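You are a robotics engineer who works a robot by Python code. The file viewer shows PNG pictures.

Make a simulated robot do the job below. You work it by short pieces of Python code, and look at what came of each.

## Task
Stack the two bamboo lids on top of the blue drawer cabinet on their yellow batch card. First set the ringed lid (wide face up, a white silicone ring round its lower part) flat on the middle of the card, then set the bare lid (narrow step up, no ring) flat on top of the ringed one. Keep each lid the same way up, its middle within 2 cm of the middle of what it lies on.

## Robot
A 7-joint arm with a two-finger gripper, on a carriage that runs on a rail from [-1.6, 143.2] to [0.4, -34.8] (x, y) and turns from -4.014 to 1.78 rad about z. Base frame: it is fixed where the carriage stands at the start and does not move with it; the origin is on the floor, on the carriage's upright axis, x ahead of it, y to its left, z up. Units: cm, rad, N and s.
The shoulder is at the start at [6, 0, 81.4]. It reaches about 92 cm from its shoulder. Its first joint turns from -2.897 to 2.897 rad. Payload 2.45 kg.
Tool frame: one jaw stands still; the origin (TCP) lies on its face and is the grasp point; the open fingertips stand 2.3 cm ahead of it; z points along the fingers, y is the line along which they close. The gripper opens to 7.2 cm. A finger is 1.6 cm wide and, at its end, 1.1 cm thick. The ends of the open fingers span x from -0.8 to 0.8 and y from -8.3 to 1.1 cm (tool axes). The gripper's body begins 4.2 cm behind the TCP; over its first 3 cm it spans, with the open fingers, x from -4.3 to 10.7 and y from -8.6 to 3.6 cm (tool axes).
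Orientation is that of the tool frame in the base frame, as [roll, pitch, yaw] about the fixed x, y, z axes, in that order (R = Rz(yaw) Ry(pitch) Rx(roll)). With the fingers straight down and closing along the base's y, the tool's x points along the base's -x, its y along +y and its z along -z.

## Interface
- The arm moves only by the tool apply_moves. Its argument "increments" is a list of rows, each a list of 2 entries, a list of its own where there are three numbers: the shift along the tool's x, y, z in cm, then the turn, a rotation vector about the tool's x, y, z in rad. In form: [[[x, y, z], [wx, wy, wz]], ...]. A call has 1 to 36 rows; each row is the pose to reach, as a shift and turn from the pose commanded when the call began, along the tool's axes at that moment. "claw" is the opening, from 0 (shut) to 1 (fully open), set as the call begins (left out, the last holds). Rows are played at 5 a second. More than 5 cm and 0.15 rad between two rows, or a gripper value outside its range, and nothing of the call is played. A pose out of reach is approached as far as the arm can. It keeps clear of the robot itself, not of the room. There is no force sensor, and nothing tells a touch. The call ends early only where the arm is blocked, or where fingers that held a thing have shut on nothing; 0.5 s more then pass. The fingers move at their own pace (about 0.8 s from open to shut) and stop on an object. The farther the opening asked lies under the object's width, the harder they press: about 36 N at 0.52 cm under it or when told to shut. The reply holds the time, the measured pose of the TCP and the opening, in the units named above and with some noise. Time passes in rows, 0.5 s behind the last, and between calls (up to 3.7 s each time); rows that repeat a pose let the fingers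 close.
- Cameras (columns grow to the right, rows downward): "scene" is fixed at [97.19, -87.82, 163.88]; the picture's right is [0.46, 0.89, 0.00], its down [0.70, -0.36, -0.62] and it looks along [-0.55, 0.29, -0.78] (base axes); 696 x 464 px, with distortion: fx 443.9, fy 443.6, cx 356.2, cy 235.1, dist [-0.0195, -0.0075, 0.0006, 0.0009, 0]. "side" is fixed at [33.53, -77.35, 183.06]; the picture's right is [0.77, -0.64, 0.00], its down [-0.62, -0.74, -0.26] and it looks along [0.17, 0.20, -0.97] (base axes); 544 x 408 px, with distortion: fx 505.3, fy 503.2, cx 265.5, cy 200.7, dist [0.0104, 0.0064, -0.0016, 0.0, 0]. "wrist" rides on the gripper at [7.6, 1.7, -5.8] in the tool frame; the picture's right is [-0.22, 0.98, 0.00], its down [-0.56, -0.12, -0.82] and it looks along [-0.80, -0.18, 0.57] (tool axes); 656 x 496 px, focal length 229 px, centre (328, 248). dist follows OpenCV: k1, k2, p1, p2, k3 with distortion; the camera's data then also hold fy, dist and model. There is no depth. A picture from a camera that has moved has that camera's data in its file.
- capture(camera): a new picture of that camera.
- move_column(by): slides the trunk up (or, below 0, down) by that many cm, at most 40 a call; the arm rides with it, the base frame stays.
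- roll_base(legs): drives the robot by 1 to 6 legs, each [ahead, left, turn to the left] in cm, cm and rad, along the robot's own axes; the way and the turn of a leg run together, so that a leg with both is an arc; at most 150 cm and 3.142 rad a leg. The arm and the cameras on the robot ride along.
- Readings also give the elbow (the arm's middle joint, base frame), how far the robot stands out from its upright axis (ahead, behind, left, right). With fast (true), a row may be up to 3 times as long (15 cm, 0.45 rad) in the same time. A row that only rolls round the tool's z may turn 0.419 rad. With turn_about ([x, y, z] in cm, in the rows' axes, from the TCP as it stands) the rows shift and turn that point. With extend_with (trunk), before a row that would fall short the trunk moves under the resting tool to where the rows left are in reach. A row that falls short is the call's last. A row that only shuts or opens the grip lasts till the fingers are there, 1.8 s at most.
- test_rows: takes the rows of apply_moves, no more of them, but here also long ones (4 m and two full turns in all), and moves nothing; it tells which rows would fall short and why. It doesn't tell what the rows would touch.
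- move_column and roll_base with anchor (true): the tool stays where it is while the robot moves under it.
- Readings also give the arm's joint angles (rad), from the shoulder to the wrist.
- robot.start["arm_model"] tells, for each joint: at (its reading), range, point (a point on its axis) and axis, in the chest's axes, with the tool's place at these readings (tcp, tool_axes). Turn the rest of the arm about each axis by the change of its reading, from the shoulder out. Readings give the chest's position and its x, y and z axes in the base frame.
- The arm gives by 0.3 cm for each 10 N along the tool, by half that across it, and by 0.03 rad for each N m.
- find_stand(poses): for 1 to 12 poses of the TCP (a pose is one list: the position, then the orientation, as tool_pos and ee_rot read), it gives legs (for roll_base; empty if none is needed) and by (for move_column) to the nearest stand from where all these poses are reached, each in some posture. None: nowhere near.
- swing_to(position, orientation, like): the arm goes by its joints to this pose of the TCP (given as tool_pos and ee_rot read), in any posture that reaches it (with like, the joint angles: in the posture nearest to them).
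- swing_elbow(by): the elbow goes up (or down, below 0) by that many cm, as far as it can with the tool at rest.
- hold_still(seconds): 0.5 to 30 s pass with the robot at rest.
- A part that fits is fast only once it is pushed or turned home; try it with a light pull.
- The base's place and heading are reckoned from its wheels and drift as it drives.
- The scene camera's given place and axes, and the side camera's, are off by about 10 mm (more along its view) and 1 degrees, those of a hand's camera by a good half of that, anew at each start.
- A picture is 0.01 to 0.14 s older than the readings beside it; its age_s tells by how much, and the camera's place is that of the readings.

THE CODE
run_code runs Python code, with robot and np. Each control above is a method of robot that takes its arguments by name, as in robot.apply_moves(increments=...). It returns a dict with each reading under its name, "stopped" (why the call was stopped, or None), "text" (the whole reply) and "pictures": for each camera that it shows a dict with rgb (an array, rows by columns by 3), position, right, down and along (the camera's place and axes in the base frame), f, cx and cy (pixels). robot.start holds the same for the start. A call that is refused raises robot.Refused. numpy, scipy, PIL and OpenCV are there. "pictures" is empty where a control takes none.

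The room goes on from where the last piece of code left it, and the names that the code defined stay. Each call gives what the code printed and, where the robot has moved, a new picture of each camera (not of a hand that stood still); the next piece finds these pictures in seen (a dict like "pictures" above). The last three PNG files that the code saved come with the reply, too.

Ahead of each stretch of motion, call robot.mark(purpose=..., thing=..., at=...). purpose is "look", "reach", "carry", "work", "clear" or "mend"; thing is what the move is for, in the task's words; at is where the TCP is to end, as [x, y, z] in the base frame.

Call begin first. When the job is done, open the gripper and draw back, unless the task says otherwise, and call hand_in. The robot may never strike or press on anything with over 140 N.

Request:
begin()

```text
The code runs in /workdir/runs/start0.
time: 0.0
tool_pos: [29.77, -43.42, 114.89]
ee_rot: [3.141, 0.0, -3.141]
width: 7.18
joint angles: [0.976, 0.468, -0.227, 0.681, -1.007, 2.665, -2.251]
elbow: [17.34, -18.28, 115.82]
trunk travel left (down, up): [-29.7, 29.3]
robot x, y, heading: [-0.21, 0.2, -0.002]
stands out: [36.1, 22.8, 164.3, 56.0]
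chest position: [0.06, 0.03, 81.49]
chest axes: [[1.0, 0.0, 0.0], [0.0, 1.0, 0.0], [0.0, 0.0, 1.0]]
at 0 s; pictures: scene, wrist, side
```

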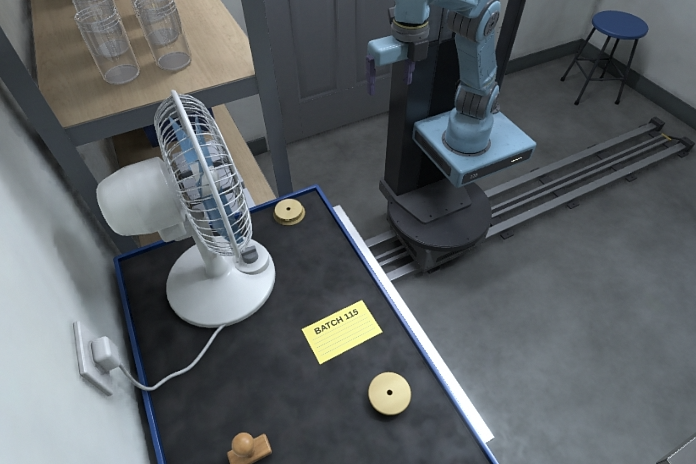

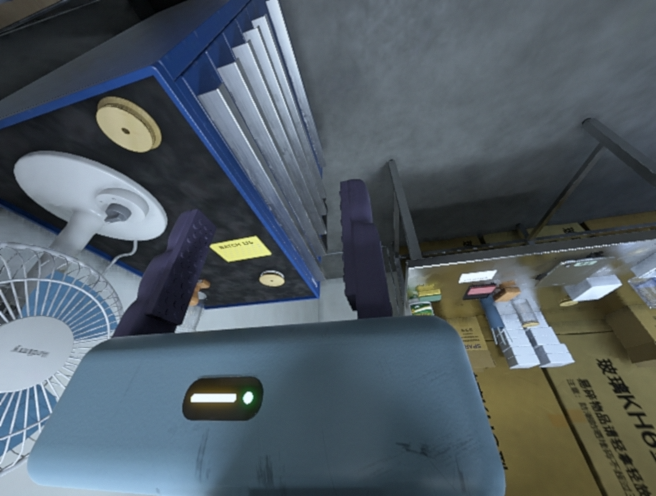

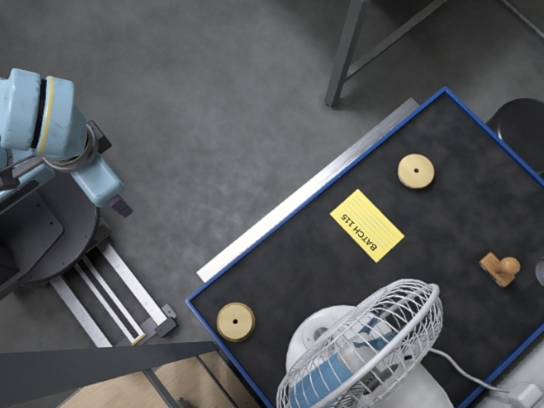

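```python
import cv2, json
from PIL import Image
s=robot.start
for k,v in s.items():
    if k!='pictures': print(k, v)
P=s['pictures']
for k,v in P.items():
    print(k,{a:b for a,b in v.items() if a!='rgb'})
def crop(p,cx,cy,r,sc=8):
    im=Image.fromarray(np.asarray(p['rgb']).astype(np.uint8))
    return im.crop((cx-r,cy-r,cx+r,cy+r)).resize((2*r*sc,2*r*sc),Image.BICUBIC)
def mosaic(ims,n,name):
    w=max(i.width for i in ims);h=max(i.height for i in ims)
    M=Image.new('RGB',(w*n,h*((len(ims)+n-1)//n)))
    for k,i in enumerate(ims): M.paste(i,(w*(k%n),h*(k//n)))
    M.save(name)
mosaic([crop(P['scene'],289,212,32),crop(P['side'],235,322,32),crop(P['wrist'],128,124,40,6),crop(P['scene'],389,394,32),crop(P['side'],416,171,32),crop(P['wrist'],271,278,20,12)],3,'a.png')
```

```text
stopped None
text time: 0.0
tool_pos: [29.77, -43.42, 114.89]
ee_rot: [3.141, 0.0, -3.141]
width: 7.18
joint angles: [0.976, 0.468, -0.227, 0.681, -1.007, 2.665, -2.251]
elbow: [17.34, -18.28, 115.82]
trunk travel left (down, up): [-29.7, 29.3]
robot x, y, heading: [-0.21, 0.2, -0.002]
stands out: [36.1, 22.8, 164.3, 56.0]
chest position: [0.06, 0.03, 81.49]
chest axes: [[1.0, 0.0, 0.0], [0.0, 1.0, 0.0], [0.0, 0.0, 1.0]]
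time 0.0
tool_pos [29.77, -43.42, 114.89]
ee_rot [3.141, 0.0, -3.141]
width 7.18
joint angles [0.976, 0.468, -0.227, 0.681, -1.007, 2.665, -2.251]
elbow [17.34, -18.28, 115.82]
trunk travel left (down, up) [-29.7, 29.3]
robot x, y, heading [-0.21, 0.2, -0.002]
stands out [36.1, 22.8, 164.3, 56.0]
chest position [0.06, 0.03, 81.49]
chest axes [[1.0, 0.0, 0.0], [0.0, 1.0, 0.0], [0.0, 0.0, 1.0]]
arm_model {'at': [0.97512, 0.46775, -0.22742, 0.6812, -1.00688, 2.66564, -2.25078], 'range': [[-2.86234, 2.86234], [-1.46608, 2.05949], [-2.56563, 2.56563], [0.03491, 2.56563], [-2.86234, 2.86234], [-2.86234, 2.86234], [-3.00197, 3.00197]], 'point': [[6.0, 0.0, -16.84], [6.0, 0.0, 0.0], [9.08, -4.54, 10.87], [17.42, -18.39, 34.55], [21.14, -25.31, 42.33], [29.66, -43.44, 51.51], [29.66, -43.45, 44.51]], 'axis': [[0.0, 0.0, -1.0], [0.8277, 0.5611, 0.0], [0.253, -0.3732, 0.8926], [0.9194, 0.3801, -0.1017], [0.3863, -0.8229, 0.4167], [0.6734, -0.5447, -0.4998], [0.0004, -0.0003, -1.0]], 'slides': [False, False, False, False, False, False, False], 'tcp': [29.66, -43.45, 33.35], 'tool_axes': [[-1.0, 0.0003, -0.0004], [0.0003, 1.0, -0.0002], [0.0004, -0.0003, -1.0]]}
scene {'position': array([ 97.19, -87.82, 163.88]), 'right': array([0.458 , 0.8889, 0.    ]), 'down': array([ 0.6954, -0.3583, -0.6229]), 'along': array([-0.5538,  0.2853, -0.7823]), 'f': 443.9, 'cx': 356.2, 'cy': 235.1, 'fy': 443.6, 'dist': array([-0.0195, -0.0075,  0.0006,  0.0009,  0.    ]), 'model': 'radial', 'age_s': 0.104}
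wrist {'position': array([ 22.13, -41.92, 120.47]), 'right': array([2.187e-01, 9.758e-01, 8.000e-04]), 'down': array([ 0.5599, -0.1262,  0.8188]), 'along': array([ 0.7991, -0.1787, -0.574 ]), 'f': 229.4, 'cx': 328.0, 'cy': 248.0, 'age_s': 0.022}
side {'position': array([ 33.53, -77.35, 183.06]), 'right': array([ 0.7657, -0.6432,  0.    ]), 'down': array([-0.6217, -0.74  , -0.2566]), 'along': array([ 0.165 ,  0.1964, -0.9665]), 'f': 505.3, 'cx': 265.5, 'cy': 200.7, 'fy': 503.2, 'dist': array([ 0.0104,  0.0064, -0.0016,  0.    ,  0.    ]), 'model': 'radial', 'age_s': 0.072}
at 0 s; pictures: a.png
```

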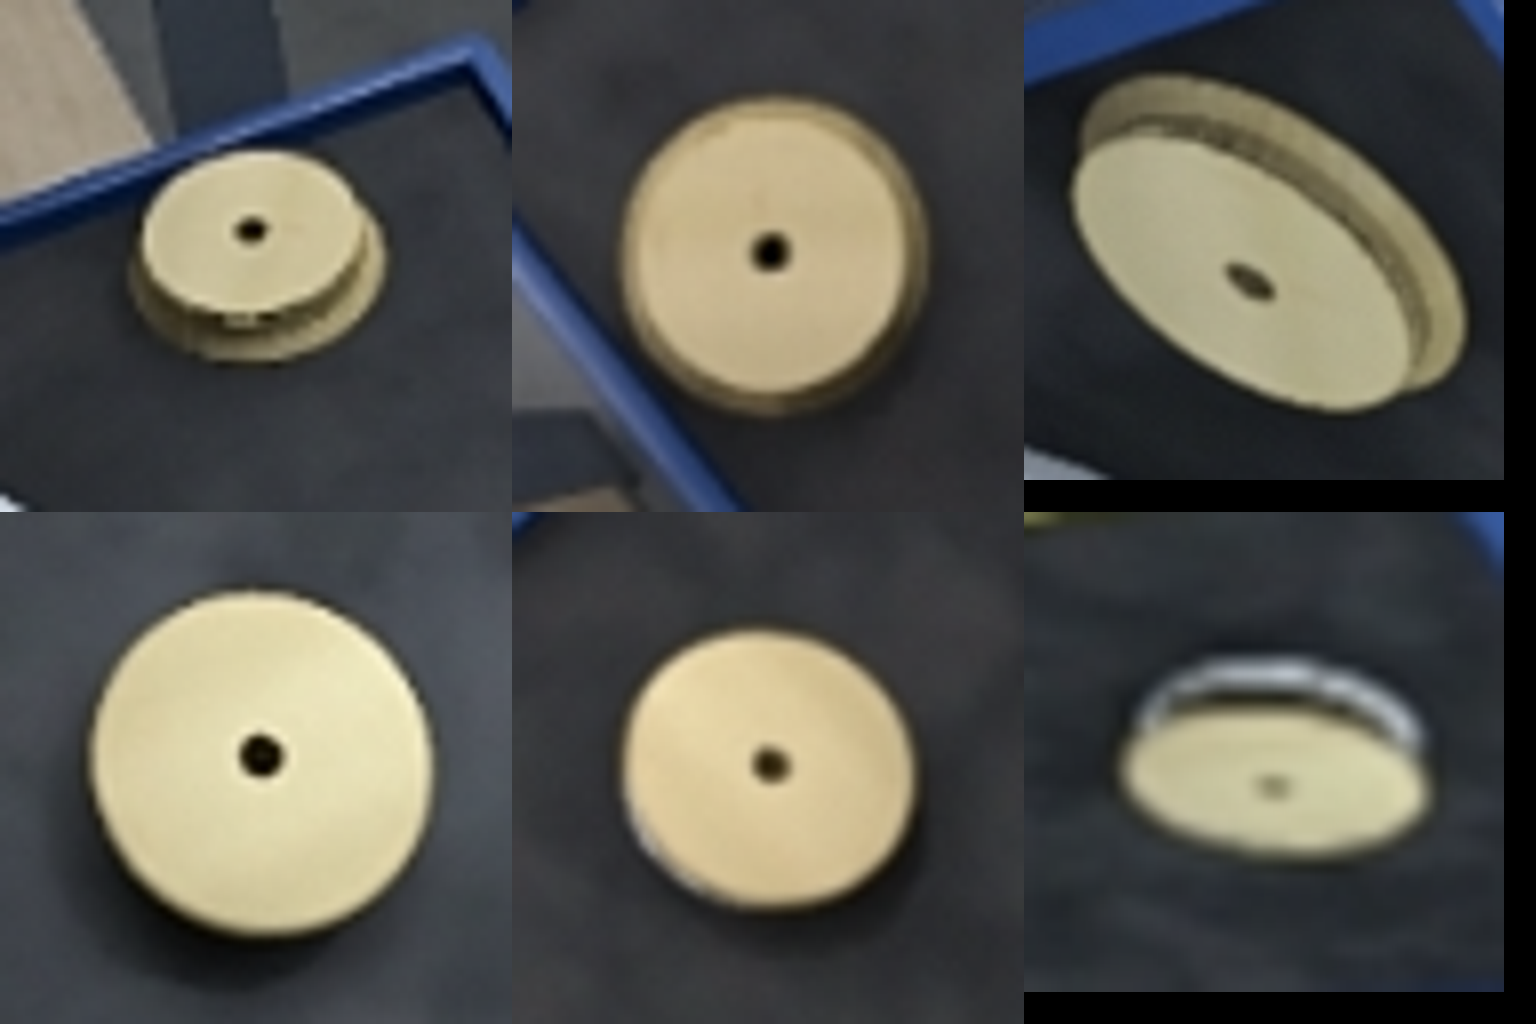

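```python
def Kof(p): return np.array([[p['f'],0,p['cx']],[0,p.get('fy',p['f']),p['cy']],[0,0,1.]])
def Rof(p): return np.array([p['right'],p['down'],p['along']],float)
def ray(p,uv):
    n=cv2.undistortPoints(np.array([[uv]],float),Kof(p),np.array(p.get('dist',np.zeros(5)),float))[0,0]
    d=Rof(p).T@np.array([n[0],n[1],1]);return np.array(p['position'],float),d/np.linalg.norm(d)
def proj(p,X):
    X=np.atleast_2d(np.array(X,float));c=(X-p['position'])@Rof(p).T
    return cv2.projectPoints(c,np.zeros(3),np.zeros(3),Kof(p),np.array(p.get('dist',np.zeros(5)),float))[0][:,0]
def tri(obs):
    A=np.zeros((3,3));b=np.zeros(3);rs=[ray(p,uv) for p,uv in obs]
    for o,d in rs:
        M=np.eye(3)-np.outer(d,d);A+=M;b+=M@o
    X=np.linalg.solve(A,b)
    return X,[round(float(np.linalg.norm(np.cross(X-o,d))),2) for o,d in rs]
def onz(p,uv,z):
    o,d=ray(p,uv);return o+d*(z-o[2])/d[2]
np.set_printoptions(precision=3,suppress=True)
def c2(cx,cy,r,sc,x,y): return (cx-r+x/sc-.5,cy-r+y/sc-.5)
ob={'bare':[('scene',c2(289,212,32,8,251,230)),('side',c2(235,322,32,8,771-512,252)),('wrist',c2(128,124,40,6,1251-1024,282))],
'ring':[('scene',c2(389,394,32,8,262,756-512)),('side',c2(416,171,32,8,771-512,765-512)),('wrist',c2(271,278,20,12,1273-1024,786-512))]}
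for k,o in ob.items():
    print(k,o)
    print(tri([(P[c],uv) for c,uv in o]))
    for i,j in((0,1),(0,2),(1,2)): print('  ',tri([(P[c],uv) for c,uv in (o[i],o[j])]))
for k in P:
    im=Image.fromarray(P[k]['rgb']);im.resize((im.width*2,im.height*2),Image.BICUBIC).save(k+'.png')
```

```text
bare [('scene', (287.875, 208.25)), ('side', (234.875, 321.0)), ('wrist', (125.33333333333334, 130.5))]
(array([ 31.346, -71.508,  90.448]), [0.47, 0.79, 0.43])
   (array([ 30.911, -71.499,  89.936]), [0.57, 0.57])
   (array([ 31.686, -71.118,  90.721]), [0.01, 0.01])
   (array([ 31.338, -71.893,  90.134]), [0.56, 0.56])
ring [('scene', (389.25, 392.0)), ('side', (415.875, 170.125)), ('wrist', (271.25, 280.3333333333333))]
(array([ 76.681, -71.575,  89.528]), [0.47, 1.13, 0.69])
   (array([ 76.522, -71.672,  88.509]), [0.73, 0.73])
   (array([ 77.058, -71.19 ,  89.861]), [0.07, 0.07])
   (array([ 76.414, -71.735,  89.684]), [0.9, 0.9])
at 0 s; pictures: scene.png, wrist.png, side.png
```

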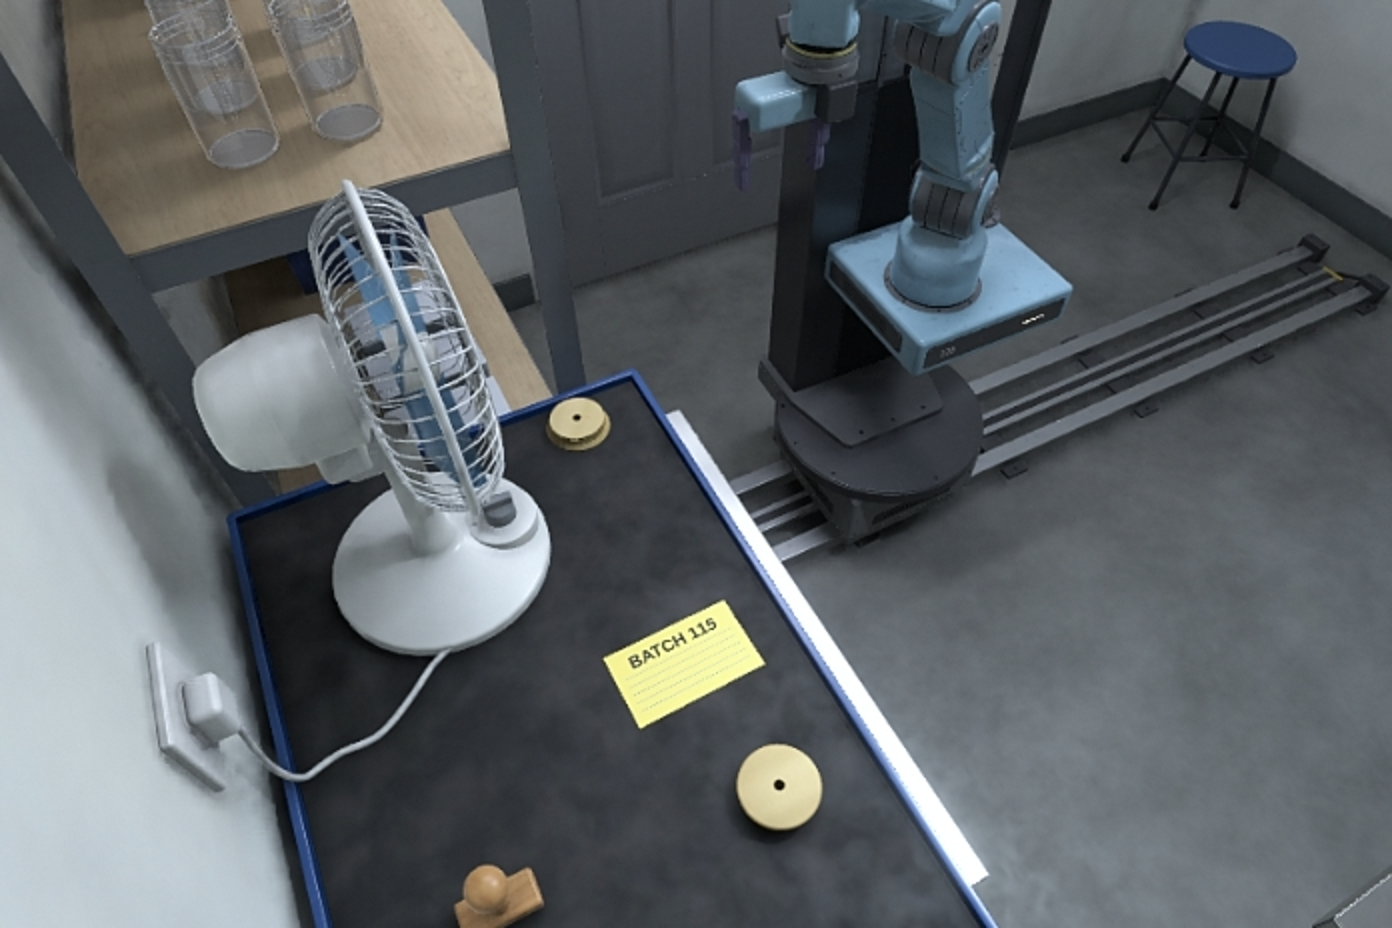

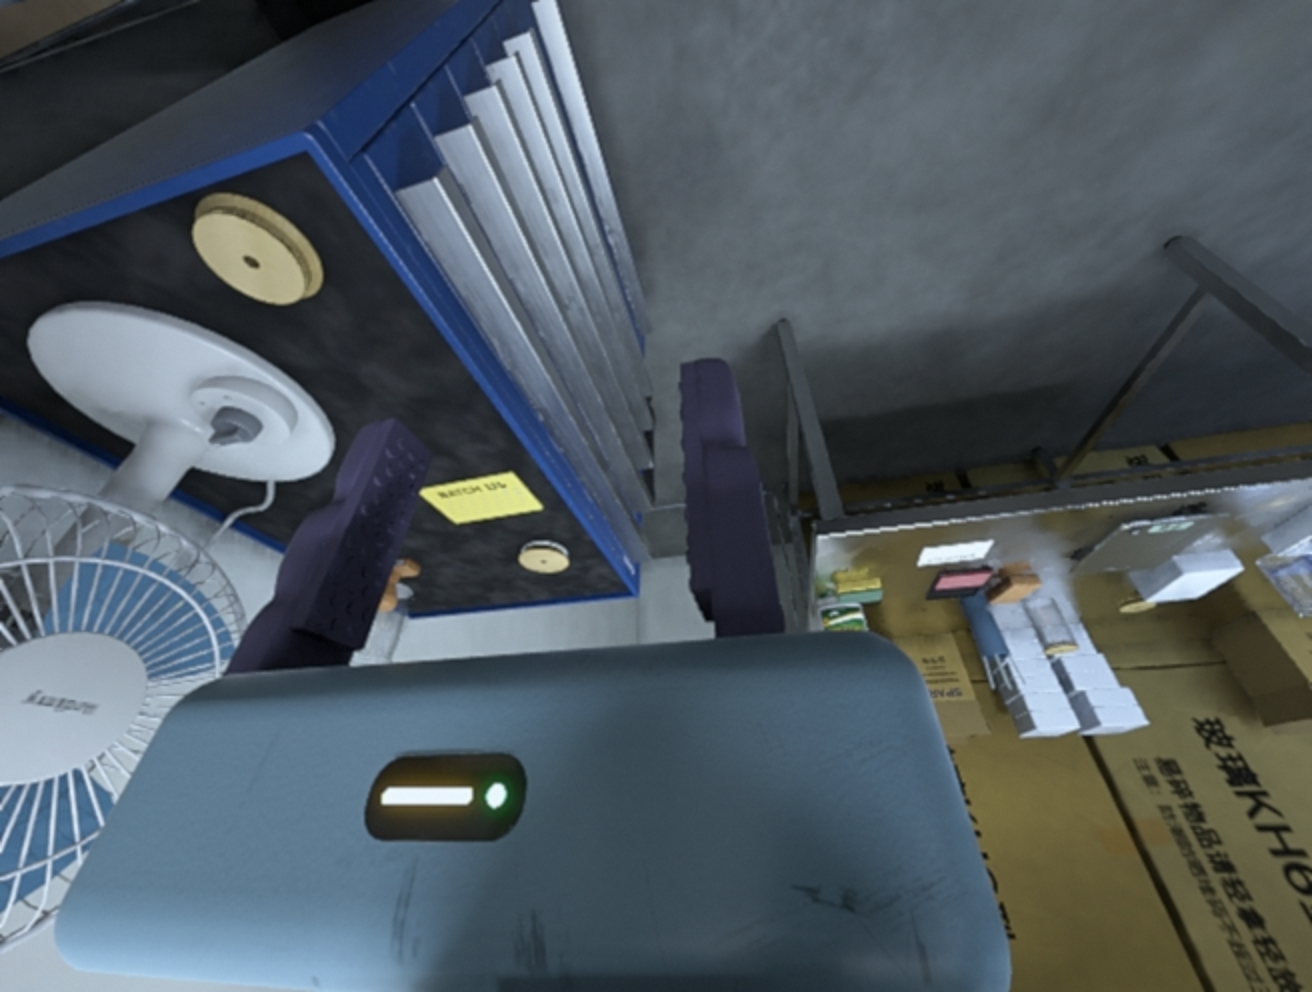

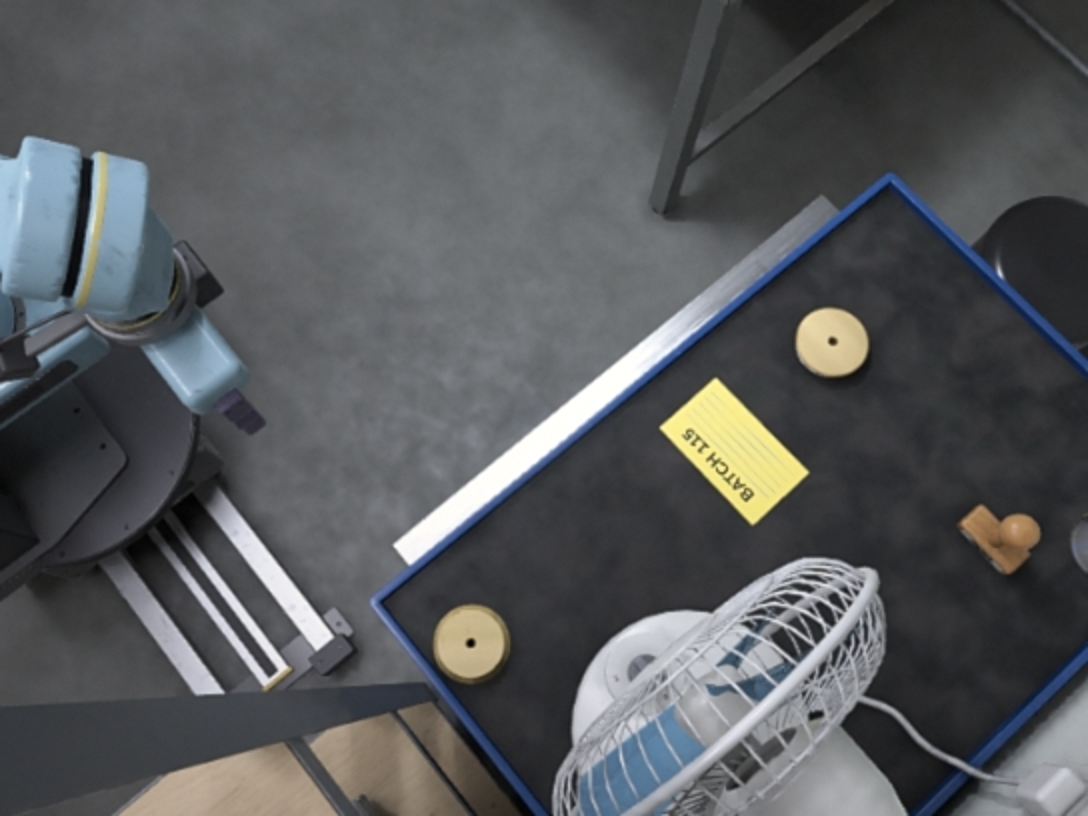

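```python
def avgcap(cam,n=6):
    ps=[robot.capture(camera=cam) for _ in range(n)]
    p=dict(ps[-1]['pictures'][cam])
    p['rgb']=np.mean([q['pictures'][cam]['rgb'].astype(float) for q in ps],0)
    for k in ('position','right','down','along'):
        p[k]=np.mean([q['pictures'][cam][k] for q in ps],0)
    p['reads']=[{k:v for k,v in q.items() if k not in('pictures','text')} for q in ps]
    return p
r=robot.capture(camera='wrist');print(r['text'], r.keys())
A0={c:avgcap(c,4) for c in ('scene','side','wrist')}
print(A0['wrist']['reads'][-1])
def crop2(p,x0,y0,x1,y1,sc):
    im=Image.fromarray(np.clip(p['rgb'],0,255).astype(np.uint8))
    return im.crop((x0,y0,x1,y1)).resize(((x1-x0)*sc,(y1-y0)*sc),Image.BICUBIC)
crop2(A0['wrist'],80,50,240,170,8).save('a.png')
crop2(A0['wrist'],160,160,400,330,6).save('b.png')
mosaic([crop2(A0['scene'],350,20,450,110,8),crop2(A0['side'],60,140,160,230,8)],2,'c.png')
```

```text
taken dict_keys(['stopped', 'text', 'taken', 'pictures'])
{'stopped': None, 'taken': ''}
at 0 s; pictures: a.png, b.png, c.png
```

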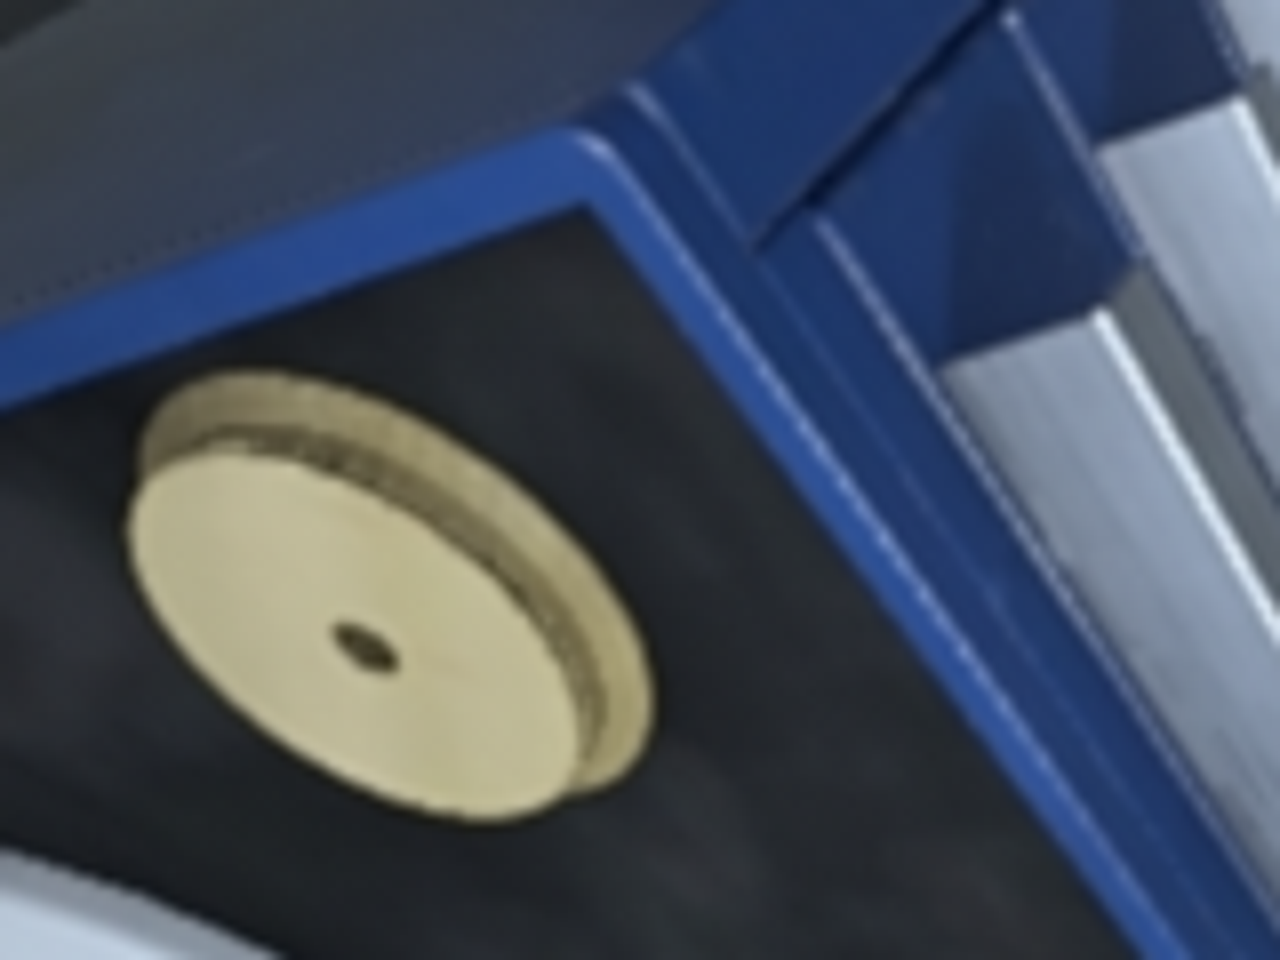

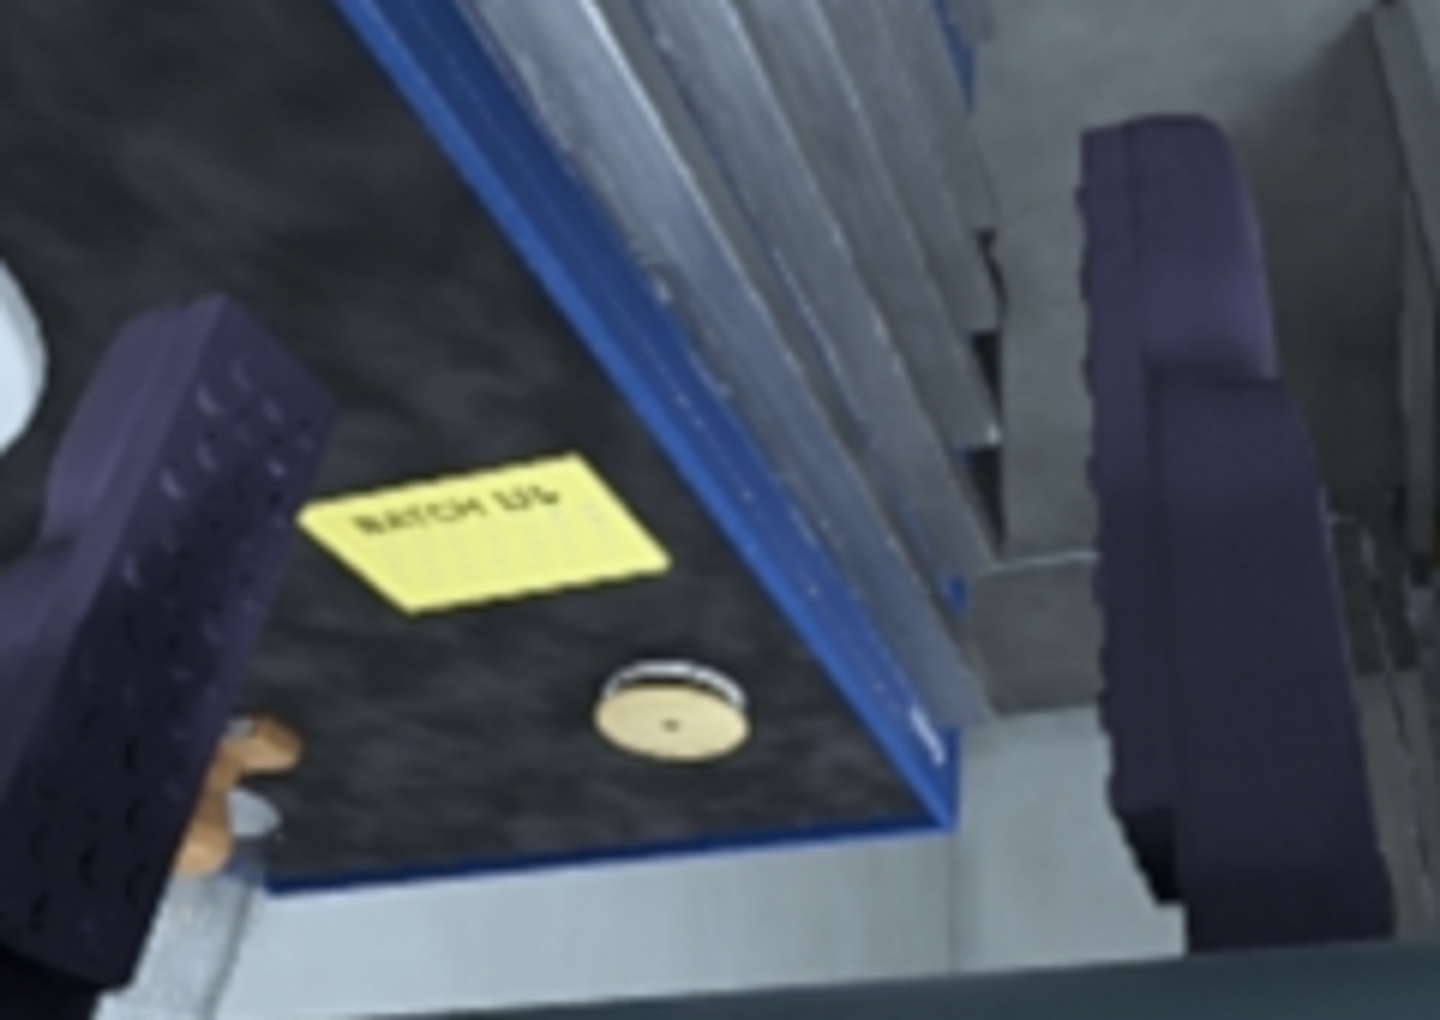

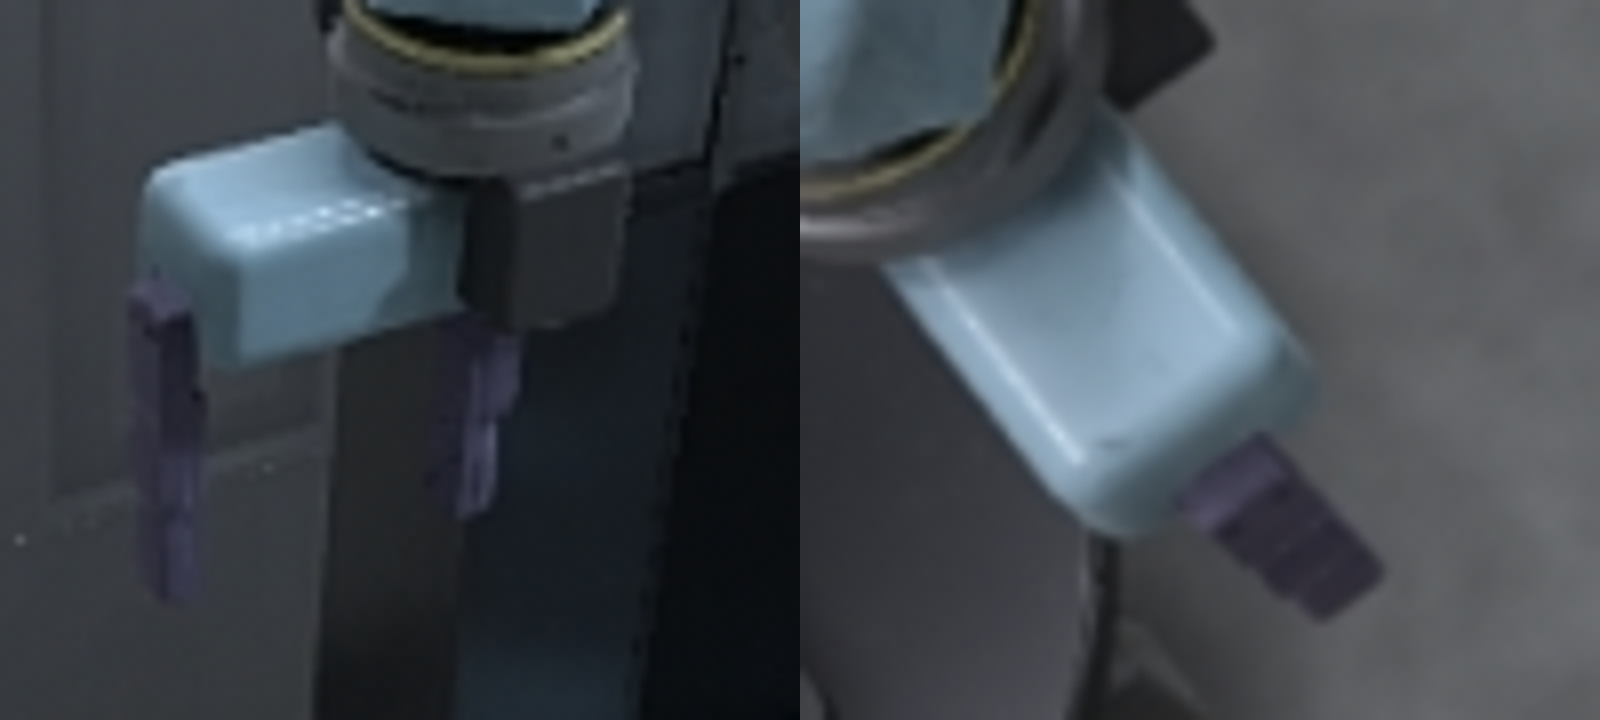

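```python
L=[('scene',318,188),('scene',337,207),('scene',490,440),('scene',116,259),
('side',190,301),('side',200,275),('side',445,91),('side',413,101),
('side',330,103),('wrist',392,163),('wrist',315,295),('wrist',212,92)]
mosaic([crop2(A0[c],x-15,y-15,x+15,y+15,12) for c,x,y in L],4,'a.png')
from scipy.spatial.transform import Rotation as Rot
def Tof(r): return np.array(r['tool_pos'],float),Rot.from_euler('xyz',r['ee_rot']).as_matrix()
t0,R0=Tof(robot.start)
for nm,pt in dict(fixA=[.8,0,2.3],fixB=[-.8,0,2.3],fixO=[.8,1.1,2.3],movA=[.8,-7.18,2.3],movB=[-.8,-7.18,2.3],movOA=[.8,-8.3,2.3],movOB=[-.8,-8.3,2.3]).items():
    X=t0+R0@pt
    print(nm,(proj(A0['wrist'],X)[0]+.5-[160,160])*6,(proj(A0['scene'],X)[0]+.5-[350,20])*8,(proj(A0['side'],X)[0]+.5-[60,140])*8+[800,0])
w=A0['wrist'];print(R0.T@(w['position']-t0),Rof(w)@R0)
print([robot.capture(camera='wrist')['pictures']['wrist']['position'] for _ in range(3)])
```

```text
fixA [1014.593  204.476] [375.501 498.281] [1063.349  260.536]
fixB [1056.058  347.541] [407.671 529.895] [1135.112  207.41 ]
fixO [1161.511  179.095] [412.462 487.239] [1028.58   216.923]
movA [179.07  348.816] [127.681 572.494] [1294.999  551.236]
movB [299.658 463.114] [158.076 605.598] [1367.232  496.046]
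movOA [ 65.269 368.476] [ 87.972 584.413] [1331.894  597.555]
movOB [195.165 479.08 ] [118.071 617.759] [1404.201  542.031]
[ 7.639  1.508 -5.579] [[-0.219  0.976 -0.   ]
 [-0.56  -0.126 -0.819]
 [-0.799 -0.18   0.574]]
[array([ 22.13, -41.92, 120.47]), array([ 22.13, -41.92, 120.47]), array([ 22.13, -41.92, 120.47])]
at 0 s; pictures: a.png
```

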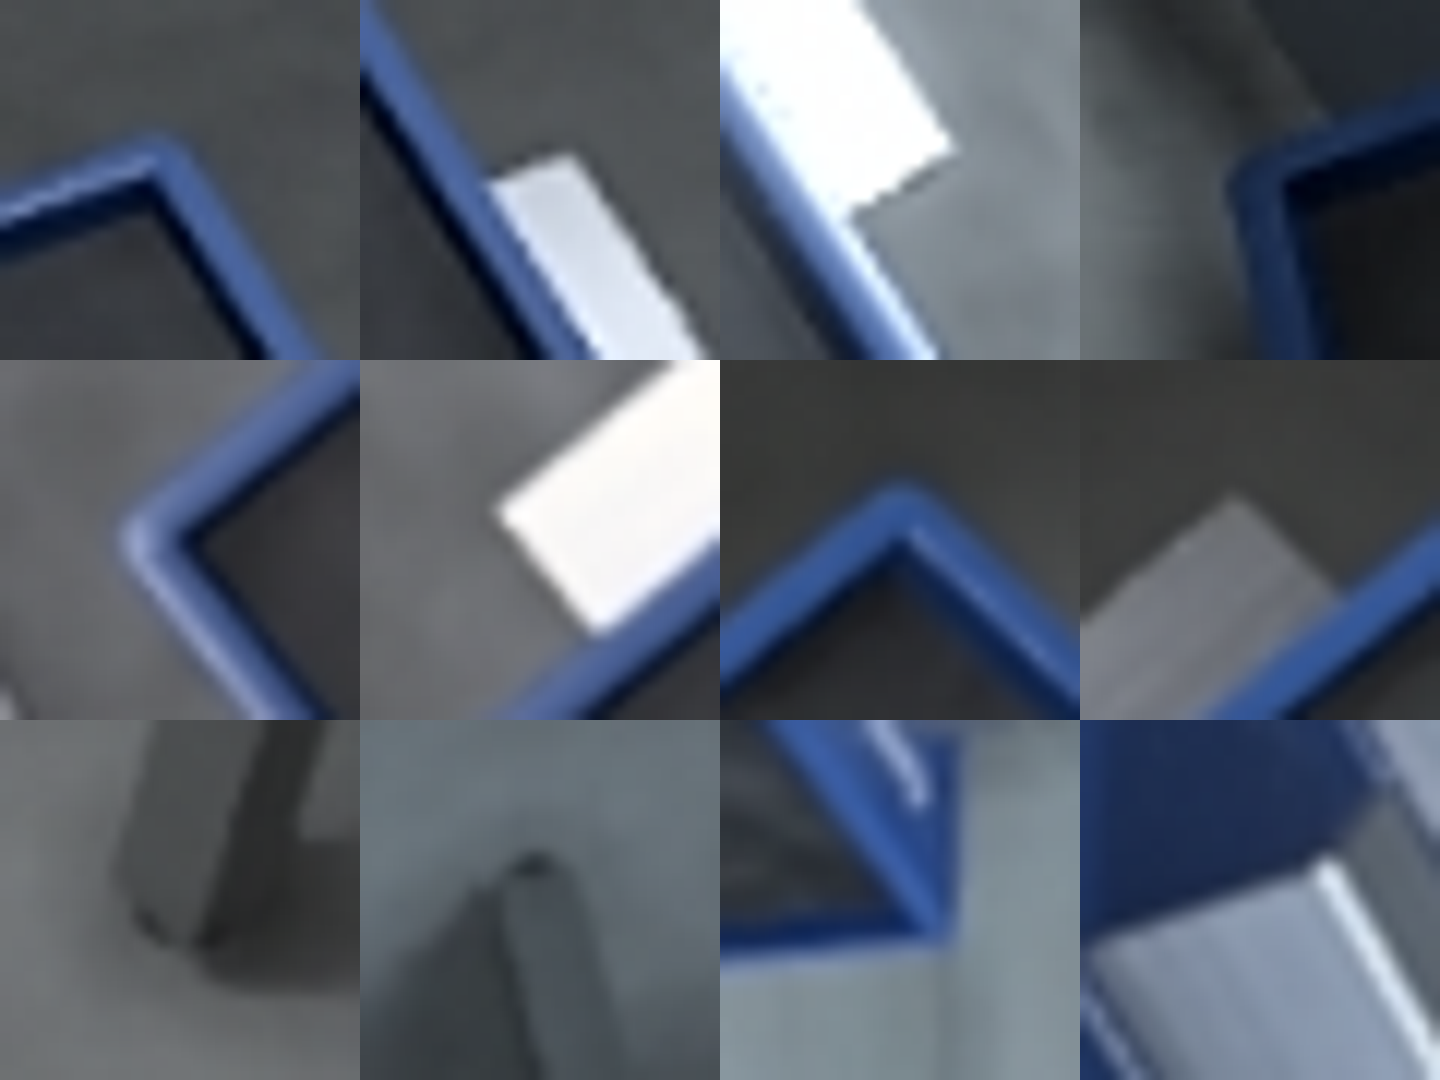

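```python
from scipy.optimize import least_squares
from scipy.ndimage import map_coordinates, gaussian_filter
def gray(p): return np.asarray(p['rgb'],float)@[.299,.587,.114]
def edge_pts(g,pts,nrm,half=3.0,sign=-1):
    out=[];ts=np.arange(-half,half+.01,.1)
    for q,n in zip(pts,nrm):
        xy=q[None]+ts[:,None]*n[None]
        v=map_coordinates(g,[xy[:,1],xy[:,0]],order=3,mode='nearest',prefilter=False)
        d=np.gradient(v,ts)*sign;i=int(np.argmax(d))
        out.append([*xy[i],d[i]])
    return np.array(out)
def fit_quad(p,c):
    g=gray(p);c=np.array(c,float);ls=[];m=c.mean(0)
    for i in range(4):
        a,b=c[i],c[(i+1)%4];d=(b-a)/np.linalg.norm(b-a);n=np.array([d[1],-d[0]])
        if n@(a-m)<0:n=-n
        pts=a+np.linspace(.12,.88,30)[:,None]*(b-a)
        e=edge_pts(g,pts,[n]*30,2.0)[:,:2];mu=e.mean(0);nn=np.linalg.svd(e-mu)[2][1]
        ls.append([*nn,-nn@mu])
    o=[]
    for i in range(4):
        x=np.cross(ls[i-1],ls[i]);o.append(x[:2]/x[2])
    return np.array(o)
# card corner order: (near x, +y), (far x, +y), (far x, -y), (near x,-y)
cq={'scene':fit_quad(A0['scene'],np.array([[724,600],[766,663],[641,728],[603,657]])/2-.5),
'side':fit_quad(A0['side'],np.array([[659,427],[717,377],[809,472],[752,525]])/2-.5),
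'wrist':fit_quad(A0['wrist'],np.array([[577,453],[673,567],[411,614],[294,515]])/6-.5+160)}
print(cq)
def Lp(i,x,y):
    c,cx,cy=L[i];return (c,(cx-15+(x-360*(i%4))/12-.5,cy-15+(y-360*(i//4))/12-.5))
OB=[]  # name, view, uv, sigma
for k,o in ob.items():
    for c,uv in o: OB.append((k,c,uv,.3))
for c,q in cq.items():
    for i in range(4): OB.append((f'card{i}',c,q[i],.35))
OB+= [('rimA',*Lp(0,152,177),.6),('rimA',*Lp(4,185,543),.6),('rimA','wrist',(80+587/8-.5,50+205/8-.5),.8),
('rimB',*Lp(6,900,543),.6),('rimB',*Lp(10,915,922),1.),
('hA',*Lp(1,570,152),.6),('hA',*Lp(5,495,511),.6),('hA',*Lp(11,1325,857),1.),
('hB',*Lp(2,957,150),.6),('hB',*Lp(7,1235,492),.6),('hB','wrist',(160+992/6-.5,160+720/6-.5),1.2),
('leg',*Lp(8,180,930),1.5),('leg',*Lp(9,535,865),2.)]
FIN=[('wrist',[.8,0,2.3],(160+1082/6-.5,160+132/6-.5),1.),('wrist',[.8,-7.2,2.3],(160+226/6-.5,160+293/6-.5),1.),('wrist',[-.8,-7.2,2.3],(160+339/6-.5,160+403/6-.5),1.),
('side',[0,-8.25,2.1],(60+(1354-800)/8-.5,140+598/8-.5),1.),('scene',[-.75,-7.75,2.25],(350+180/8-.5,20+603/8-.5),1.),('scene',[-.75,.55,2.25],(350+475/8-.5,20+517/8-.5),1.)]
def adj(p,e):
    # e: shift in camera axes, rotation in camera axes
    q=dict(p);R=Rof(p);U,_,Vt=np.linalg.svd(R);R=U@Vt
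    q['position']=np.array(p['position'])+R.T@e[:3]
    R2=Rot.from_rotvec(e[3:]).as_matrix().T@R
    q['right'],q['down'],q['along']=R2
    return q
names=sorted({o[0] for o in OB})
X0=np.array([tri([(A0[c],uv) for n,c,uv,s_ in OB if n==k])[0] for k in names])
tcp0=np.array([29.74,-43.5,114.8])
def res(x):
    C={c:adj(A0[c],x[6*i:6*i+6]) for i,c in enumerate(('scene','side','wrist'))}
    X=dict(zip(names,x[18:].reshape(-1,3)));r=[]
    for n,c,uv,s_ in OB: r+=list((proj(C[c],X[n])[0]-uv)/s_)
    for c,pt,uv,s_ in FIN: r+=list((proj(C[c],tcp0+R0@pt)[0]-uv)/s_)
    r+=list(x[:18]/np.array([.7,.7,1.2,.012,.012,.012]*2+[.4,.4,.5,.007,.007,.007]))
    cz=np.array([X[f'card{i}'][2] for i in range(4)]);r+=list((cz-cz.mean())/.02)
    r+=[(X['rimA'][2]-X['rimB'][2])/.05,(X['hA'][2]-X['hB'][2])/.05,(X['bare'][2]-X['ring'][2])/.1,(X['leg'][2]-.5)/1]
    return np.array(r)
S=least_squares(res,np.r_[np.zeros(18),X0.ravel()],x_scale='jac')
cov=np.linalg.inv(S.jac.T@S.jac);sd=np.sqrt(np.diag(cov))
print(S.cost,len(S.fun),len(S.x));print(S.x[:18].reshape(3,6));print(sd[:18].reshape(3,6))
E={c:S.x[6*i:6*i+6] for i,c in enumerate(('scene','side','wrist'))}
C0={c:adj(A0[c],E[c]) for c in E}
X=dict(zip(names,S.x[18:].reshape(-1,3)))
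for k,s_ in zip(names,sd[18:].reshape(-1,3)): print(k,X[k],s_)
print(S.fun.round(1))
cc=np.array([X[f'card{i}'] for i in range(4)]);print(cc.mean(0),np.linalg.norm(cc-np.roll(cc,1,0),axis=1))
```

```text
{'scene': array([[361.494, 299.362],
       [382.061, 331.394],
       [319.51 , 363.904],
       [301.105, 328.801]]), 'side': array([[329.002, 213.432],
       [357.434, 188.142],
       [404.306, 235.854],
       [375.879, 262.42 ]]), 'wrist': array([[255.82 , 235.44 ],
       [272.112, 253.958],
       [227.389, 261.498],
       [206.788, 244.552]])}
14.535521833711181 100 51
[[-0.475 -0.489  1.024 -0.005 -0.002 -0.014]
 [ 0.054 -0.126 -0.147  0.01   0.003 -0.016]
 [-0.546  0.358  0.151 -0.007 -0.002  0.004]]
[[0.436 0.475 0.726 0.005 0.005 0.005]
 [0.459 0.398 0.547 0.005 0.005 0.005]
 [0.065 0.053 0.091 0.003 0.005 0.004]]
bare [ 31.978 -71.818  90.888] [0.14  0.212 0.224]
card0 [ 58.416 -67.259  89.168] [0.28  0.231 0.242]
card1 [ 66.073 -66.9    89.173] [0.335 0.251 0.242]
card2 [ 66.637 -79.612  89.177] [0.357 0.316 0.243]
card3 [ 58.977 -79.982  89.171] [0.305 0.302 0.243]
hA [ 31.696 -59.57   85.935] [0.136 0.17  0.287]
hB [ 89.561 -58.542  85.929] [0.524 0.328 0.29 ]
leg [111.131 -24.297   0.378] [0.978 0.884 0.977]
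rimA [ 27.86  -63.786  90.045] [0.119 0.176 0.249]
rimB [ 93.406 -62.753  90.042] [0.578 0.352 0.253]
ring [ 76.691 -71.523  90.85 ] [0.417 0.299 0.235]
[ 0.7  0.3  0.5 -0.2 -0.4 -0.3 -0.2 -0.  -0.1  0.   0.2  0.4  0.1 -0.2
  0.9  0.3 -0.   0.2 -0.9 -0.5 -0.3 -0.1 -0.3 -0.3  0.2 -0.2  0.1  0.4
 -0.3  0.9 -1.6 -0.4 -0.  -1.3  1.5  0.4 -0.6 -0.  -0.  -0.2  0.3 -0.1
 -0.   0.3  0.5  0.9 -0.2  0.3 -0.2  0.3  0.4 -0.  -0.  -0.3  0.5  0.1
  0.7  0.5 -0.2 -0.1 -0.3  0.3 -0.7 -0.1 -0.  -0.6  0.8  1.1 -0.6  0.4
 -0.2 -0.3 -0.4 -0.2 -0.7 -0.7  0.9 -0.4 -0.2 -1.2  0.1 -0.2 -0.1  0.8
  0.3 -1.3 -1.4  0.9  0.3 -0.9 -0.3  0.6 -0.2  0.   0.2 -0.   0.1  0.1
  0.4 -0.1]
[ 62.526 -73.438  89.172] [12.735  7.666 12.725  7.669]
at 0 s; pictures: none, as the robot has not moved
```

```python
def circ(c,r,th): return np.array(c)+r*np.c_[np.cos(th),np.sin(th),0*th]
def lin(p): return (np.asarray(p['rgb'],float)/255)**2.2@[.299,.587,.114]*255
def fit_circle(p,c,r,th=None,half=2.,g=None,it=3,sign=-1):
    g=gray(p) if g is None else g;c=np.array(c,float)
    if th is None: th=np.linspace(0,2*np.pi,72,endpoint=False)
    for _ in range(it):
        a=proj(p,circ(c,r,th));t=proj(p,circ(c,r,th+.01))-a;n=np.c_[t[:,1],-t[:,0]];n/=np.linalg.norm(n,axis=1)[:,None]
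        n*=np.sign(np.sum(n*(proj(p,circ(c,r+.1,th))-a),1))[:,None]
        e=edge_pts(g,a,n,half,sign);W=np.array([onz(p,q[:2],c[2]) for q in e])
        f=least_squares(lambda x:np.linalg.norm(W[:,:2]-x[:2],axis=1)-x[2],[c[0],c[1],r],loss='soft_l1',f_scale=.02)
        c[:2]=f.x[:2];r=f.x[2]
    return c,r,np.std(f.fun),e
for c in ('scene','side','wrist'):
    for gg in (gray,lin):
        o=fit_circle(C0[c],X['ring'],3.4,g=gg(C0[c]));print('ring',c,o[0],2*o[1],o[2])
        o=fit_circle(C0[c],X['bare'],3.05,half=1.2,g=gg(C0[c]));print('bare',c,o[0],2*o[1],o[2])
o=fit_circle(C0['wrist'],[*X['bare'][:2],89.2],3.45,th=np.linspace(.9,2.8,30));print(o[:3])
o=fit_circle(C0['side'],[*X['bare'][:2],89.6],3.55,half=.8);print(o[:3])
# obstacles
def t2(a,b): return tri([(C0['scene'],np.array(a)/2),(C0['side'],np.array(b)/2)])
print('fan knob',tri([(C0['scene'],(250,254)),(C0['wrist'],(117,214))]))
for uv in [(550,550),(440,655),(333,580),(500,480)]: print('fan base',onz(C0['scene'],np.array(uv)/2,90))
for z in (105,110,115,120,125): print(z,'hub',onz(C0['wrist'],(30,352),z),'side outline',[onz(C0['side'],np.array(uv)/2,z)[:2] for uv in [(552,790),(620,700),(710,615),(790,560),(878,572)]])
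for z in (90,110,130,150): print(z,'post',onz(C0['side'],(213,342),z),onz(C0['side'],(0,354),z),onz(C0['scene'],(291,185),z-30),onz(C0['scene'],(264,0),z))
```

```text
ring scene [ 76.74  -71.542  90.85 ] 6.898365292314432 0.012912351967137962
bare scene [ 31.957 -71.846  90.888] 5.935594044813454 0.04755802261511607
ring scene [ 76.726 -71.526  90.85 ] 6.816319560358855 0.013157203515082101
bare scene [ 31.966 -71.846  90.888] 5.862152600022777 0.030405972912344068
ring side [ 76.591 -71.532  90.85 ] 6.9690295906961 0.07350544668038846
bare side [ 31.983 -71.622  90.888] 6.325296633507362 0.0964020336211574
ring side [ 76.624 -71.524  90.85 ] 6.82339479953242 0.07571620476337174
bare side [ 32.014 -71.623  90.888] 6.194843700120105 0.09944288383381544
ring wrist [ 76.543 -71.442  90.85 ] 7.177378036269406 0.13627283160911208
bare wrist [ 32.022 -71.851  90.888] 5.9694481922242675 0.027659001867654392
ring wrist [ 76.514 -71.402  90.85 ] 6.896314692165163 0.07383277258445135
bare wrist [ 32.011 -71.835  90.888] 5.89475602534531 0.020877219425544626
(array([ 32.068, -71.975,  89.2  ]), np.float64(3.4596478686421617), np.float64(0.011915210362655998))
(array([ 31.945, -71.853,  89.6  ]), np.float64(3.4760120909275414), np.float64(0.023847570839030174))
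fan knob (array([ 42.293, -83.366,  93.848]), [0.08, 0.08])
fan base [ 46.456 -80.26   90.   ]
fan base [ 52.728 -93.103  90.   ]
fan base [  40.483 -100.163   90.   ]
fan base [ 35.949 -81.942  90.   ]
105 hub [  82.187 -160.523  105.   ] side outline [array([ 30.33 , -84.663]), array([ 38.244, -83.008]), array([ 47.587, -82.606]), array([ 55.161, -83.393]), array([ 59.773, -88.335])]
110 hub [  63.096 -122.887  110.   ] side outline [array([ 30.541, -84.193]), array([ 37.949, -82.645]), array([ 46.695, -82.268]), array([ 53.784, -83.005]), array([ 58.101, -87.631])]
115 hub [ 44.005 -85.252 115.   ] side outline [array([ 30.751, -83.724]), array([ 37.654, -82.281]), array([ 45.803, -81.93 ]), array([ 52.408, -82.617]), array([ 56.43 , -86.928])]
120 hub [ 24.915 -47.616 120.   ] side outline [array([ 30.962, -83.255]), array([ 37.359, -81.918]), array([ 44.91 , -81.593]), array([ 51.032, -82.229]), array([ 54.759, -86.224])]
125 hub [  5.824  -9.981 125.   ] side outline [array([ 31.173, -82.786]), array([ 37.063, -81.554]), array([ 44.018, -81.255]), array([ 49.655, -81.841]), array([ 53.088, -85.52 ])]
90 post [ 26.671 -72.167  90.   ] [ -3.428 -50.171  90.   ] [ -4.436 -60.504  60.   ] [-68.289 -42.865  90.   ]
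110 post [ 28.163 -73.272 110.   ] [  4.521 -55.995 110.   ] [ 15.007 -65.78   80.   ] [-23.496 -55.105 110.   ]
130 post [ 29.655 -74.378 130.   ] [ 12.469 -61.819 130.   ] [ 34.449 -71.055 100.   ] [ 21.297 -67.344 130.   ]
150 post [ 31.147 -75.484 150.   ] [ 20.418 -67.643 150.   ] [ 53.891 -76.331 120.   ] [ 66.09  -79.584 150.   ]
at 0 s; pictures: none, as the robot has not moved
```

```python
AM=robot.start['arm_model']
def fk(q):
    R=np.eye(3);t=np.zeros(3);pts=[]
    for i in range(7):
        p=np.array(AM['point'][i]);a=np.array(AM['axis'][i]);a=a/np.linalg.norm(a)
        pts.append(R@p+t)
        Ri=Rot.from_rotvec(a*(q[i]-AM['at'][i])).as_matrix()
        t=R@(p-Ri@p)+t;R=R@Ri
    return R@AM['tcp']+t,R@np.array(AM['tool_axes']).T,np.array(pts)
for q4 in (.035,.1,.2,.3,.4,.5,.6,.7,.8,1.,1.5,2.,2.5):
    q=list(AM['at']);q[3]=q4;pp=fk(q)[2];print(q4,np.linalg.norm(pp[5]-pp[1]).round(2))
def Rtool(a,t):
    # a: yaw clockwise from the start (deg); t: lean of the fingers away from the camera side (deg)
    return Rot.from_euler('z',-a,degrees=True).as_matrix()@np.diag([-1.,1,-1])@Rot.from_euler('y',-t,degrees=True).as_matrix()
def pose(p,R): return [*map(float,p),*map(float,Rot.from_matrix(R).as_euler('xyz'))]
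print(Rtool(0,22))
ring=np.array([76.7,-71.53,90.43]);card=cc.mean(0);bare=np.array([32.0,-71.85,90.5])
for a,t in ((0,15),(0,20),(0,23),(0,26),(0,30)):
    R=Rtool(a,t);p=ring-R@[0,-3.6,1.57];w_=p-R[:,2]*18.16
    Rb=Rtool(28,0)
    print(a,t,p,w_,np.linalg.norm(w_[:2]-[6.4,-34.3]))
    print(robot.find_stand(poses=[pose(p,R),pose(card+[0,0,1.3]-R@[0,-3.45,1.57],R),pose(bare-Rb@[0,-3.2,1.9],Rb),pose(card+[0,0,3.05]-Rb@[0,-3,1.9],Rb)])['text'])
```

```text
0.035 73.12
0.1 73.29
0.2 73.4
0.3 73.33
0.4 73.08
0.5 72.65
0.6 72.04
0.7 71.25
0.8 70.29
1.0 67.85
1.5 58.89
2.0 46.39
2.5 31.26
[[-0.927  0.     0.375]
 [ 0.     1.     0.   ]
 [-0.375  0.    -0.927]]
0 15 [ 76.294 -67.93   91.947] [ 71.594 -67.93  109.488] 73.35645420519911
legs: None
by: None
0 20 [ 76.163 -67.93   91.905] [ 69.952 -67.93  108.97 ] 71.90150418939959
legs: None
by: None
0 23 [ 76.087 -67.93   91.875] [ 68.991 -67.93  108.592] 71.05346235475756
legs: None
by: None
0 26 [ 76.012 -67.93   91.841] [ 68.051 -67.93  108.163] 70.22688208047096
legs: None
by: None
0 30 [ 75.915 -67.93   91.79 ] [ 66.835 -67.93  107.517] 69.16188346914797
legs: [[0.37, -34.56, 0.0]]
by: 20.0
at 0 s; pictures: scene, wrist, side
```

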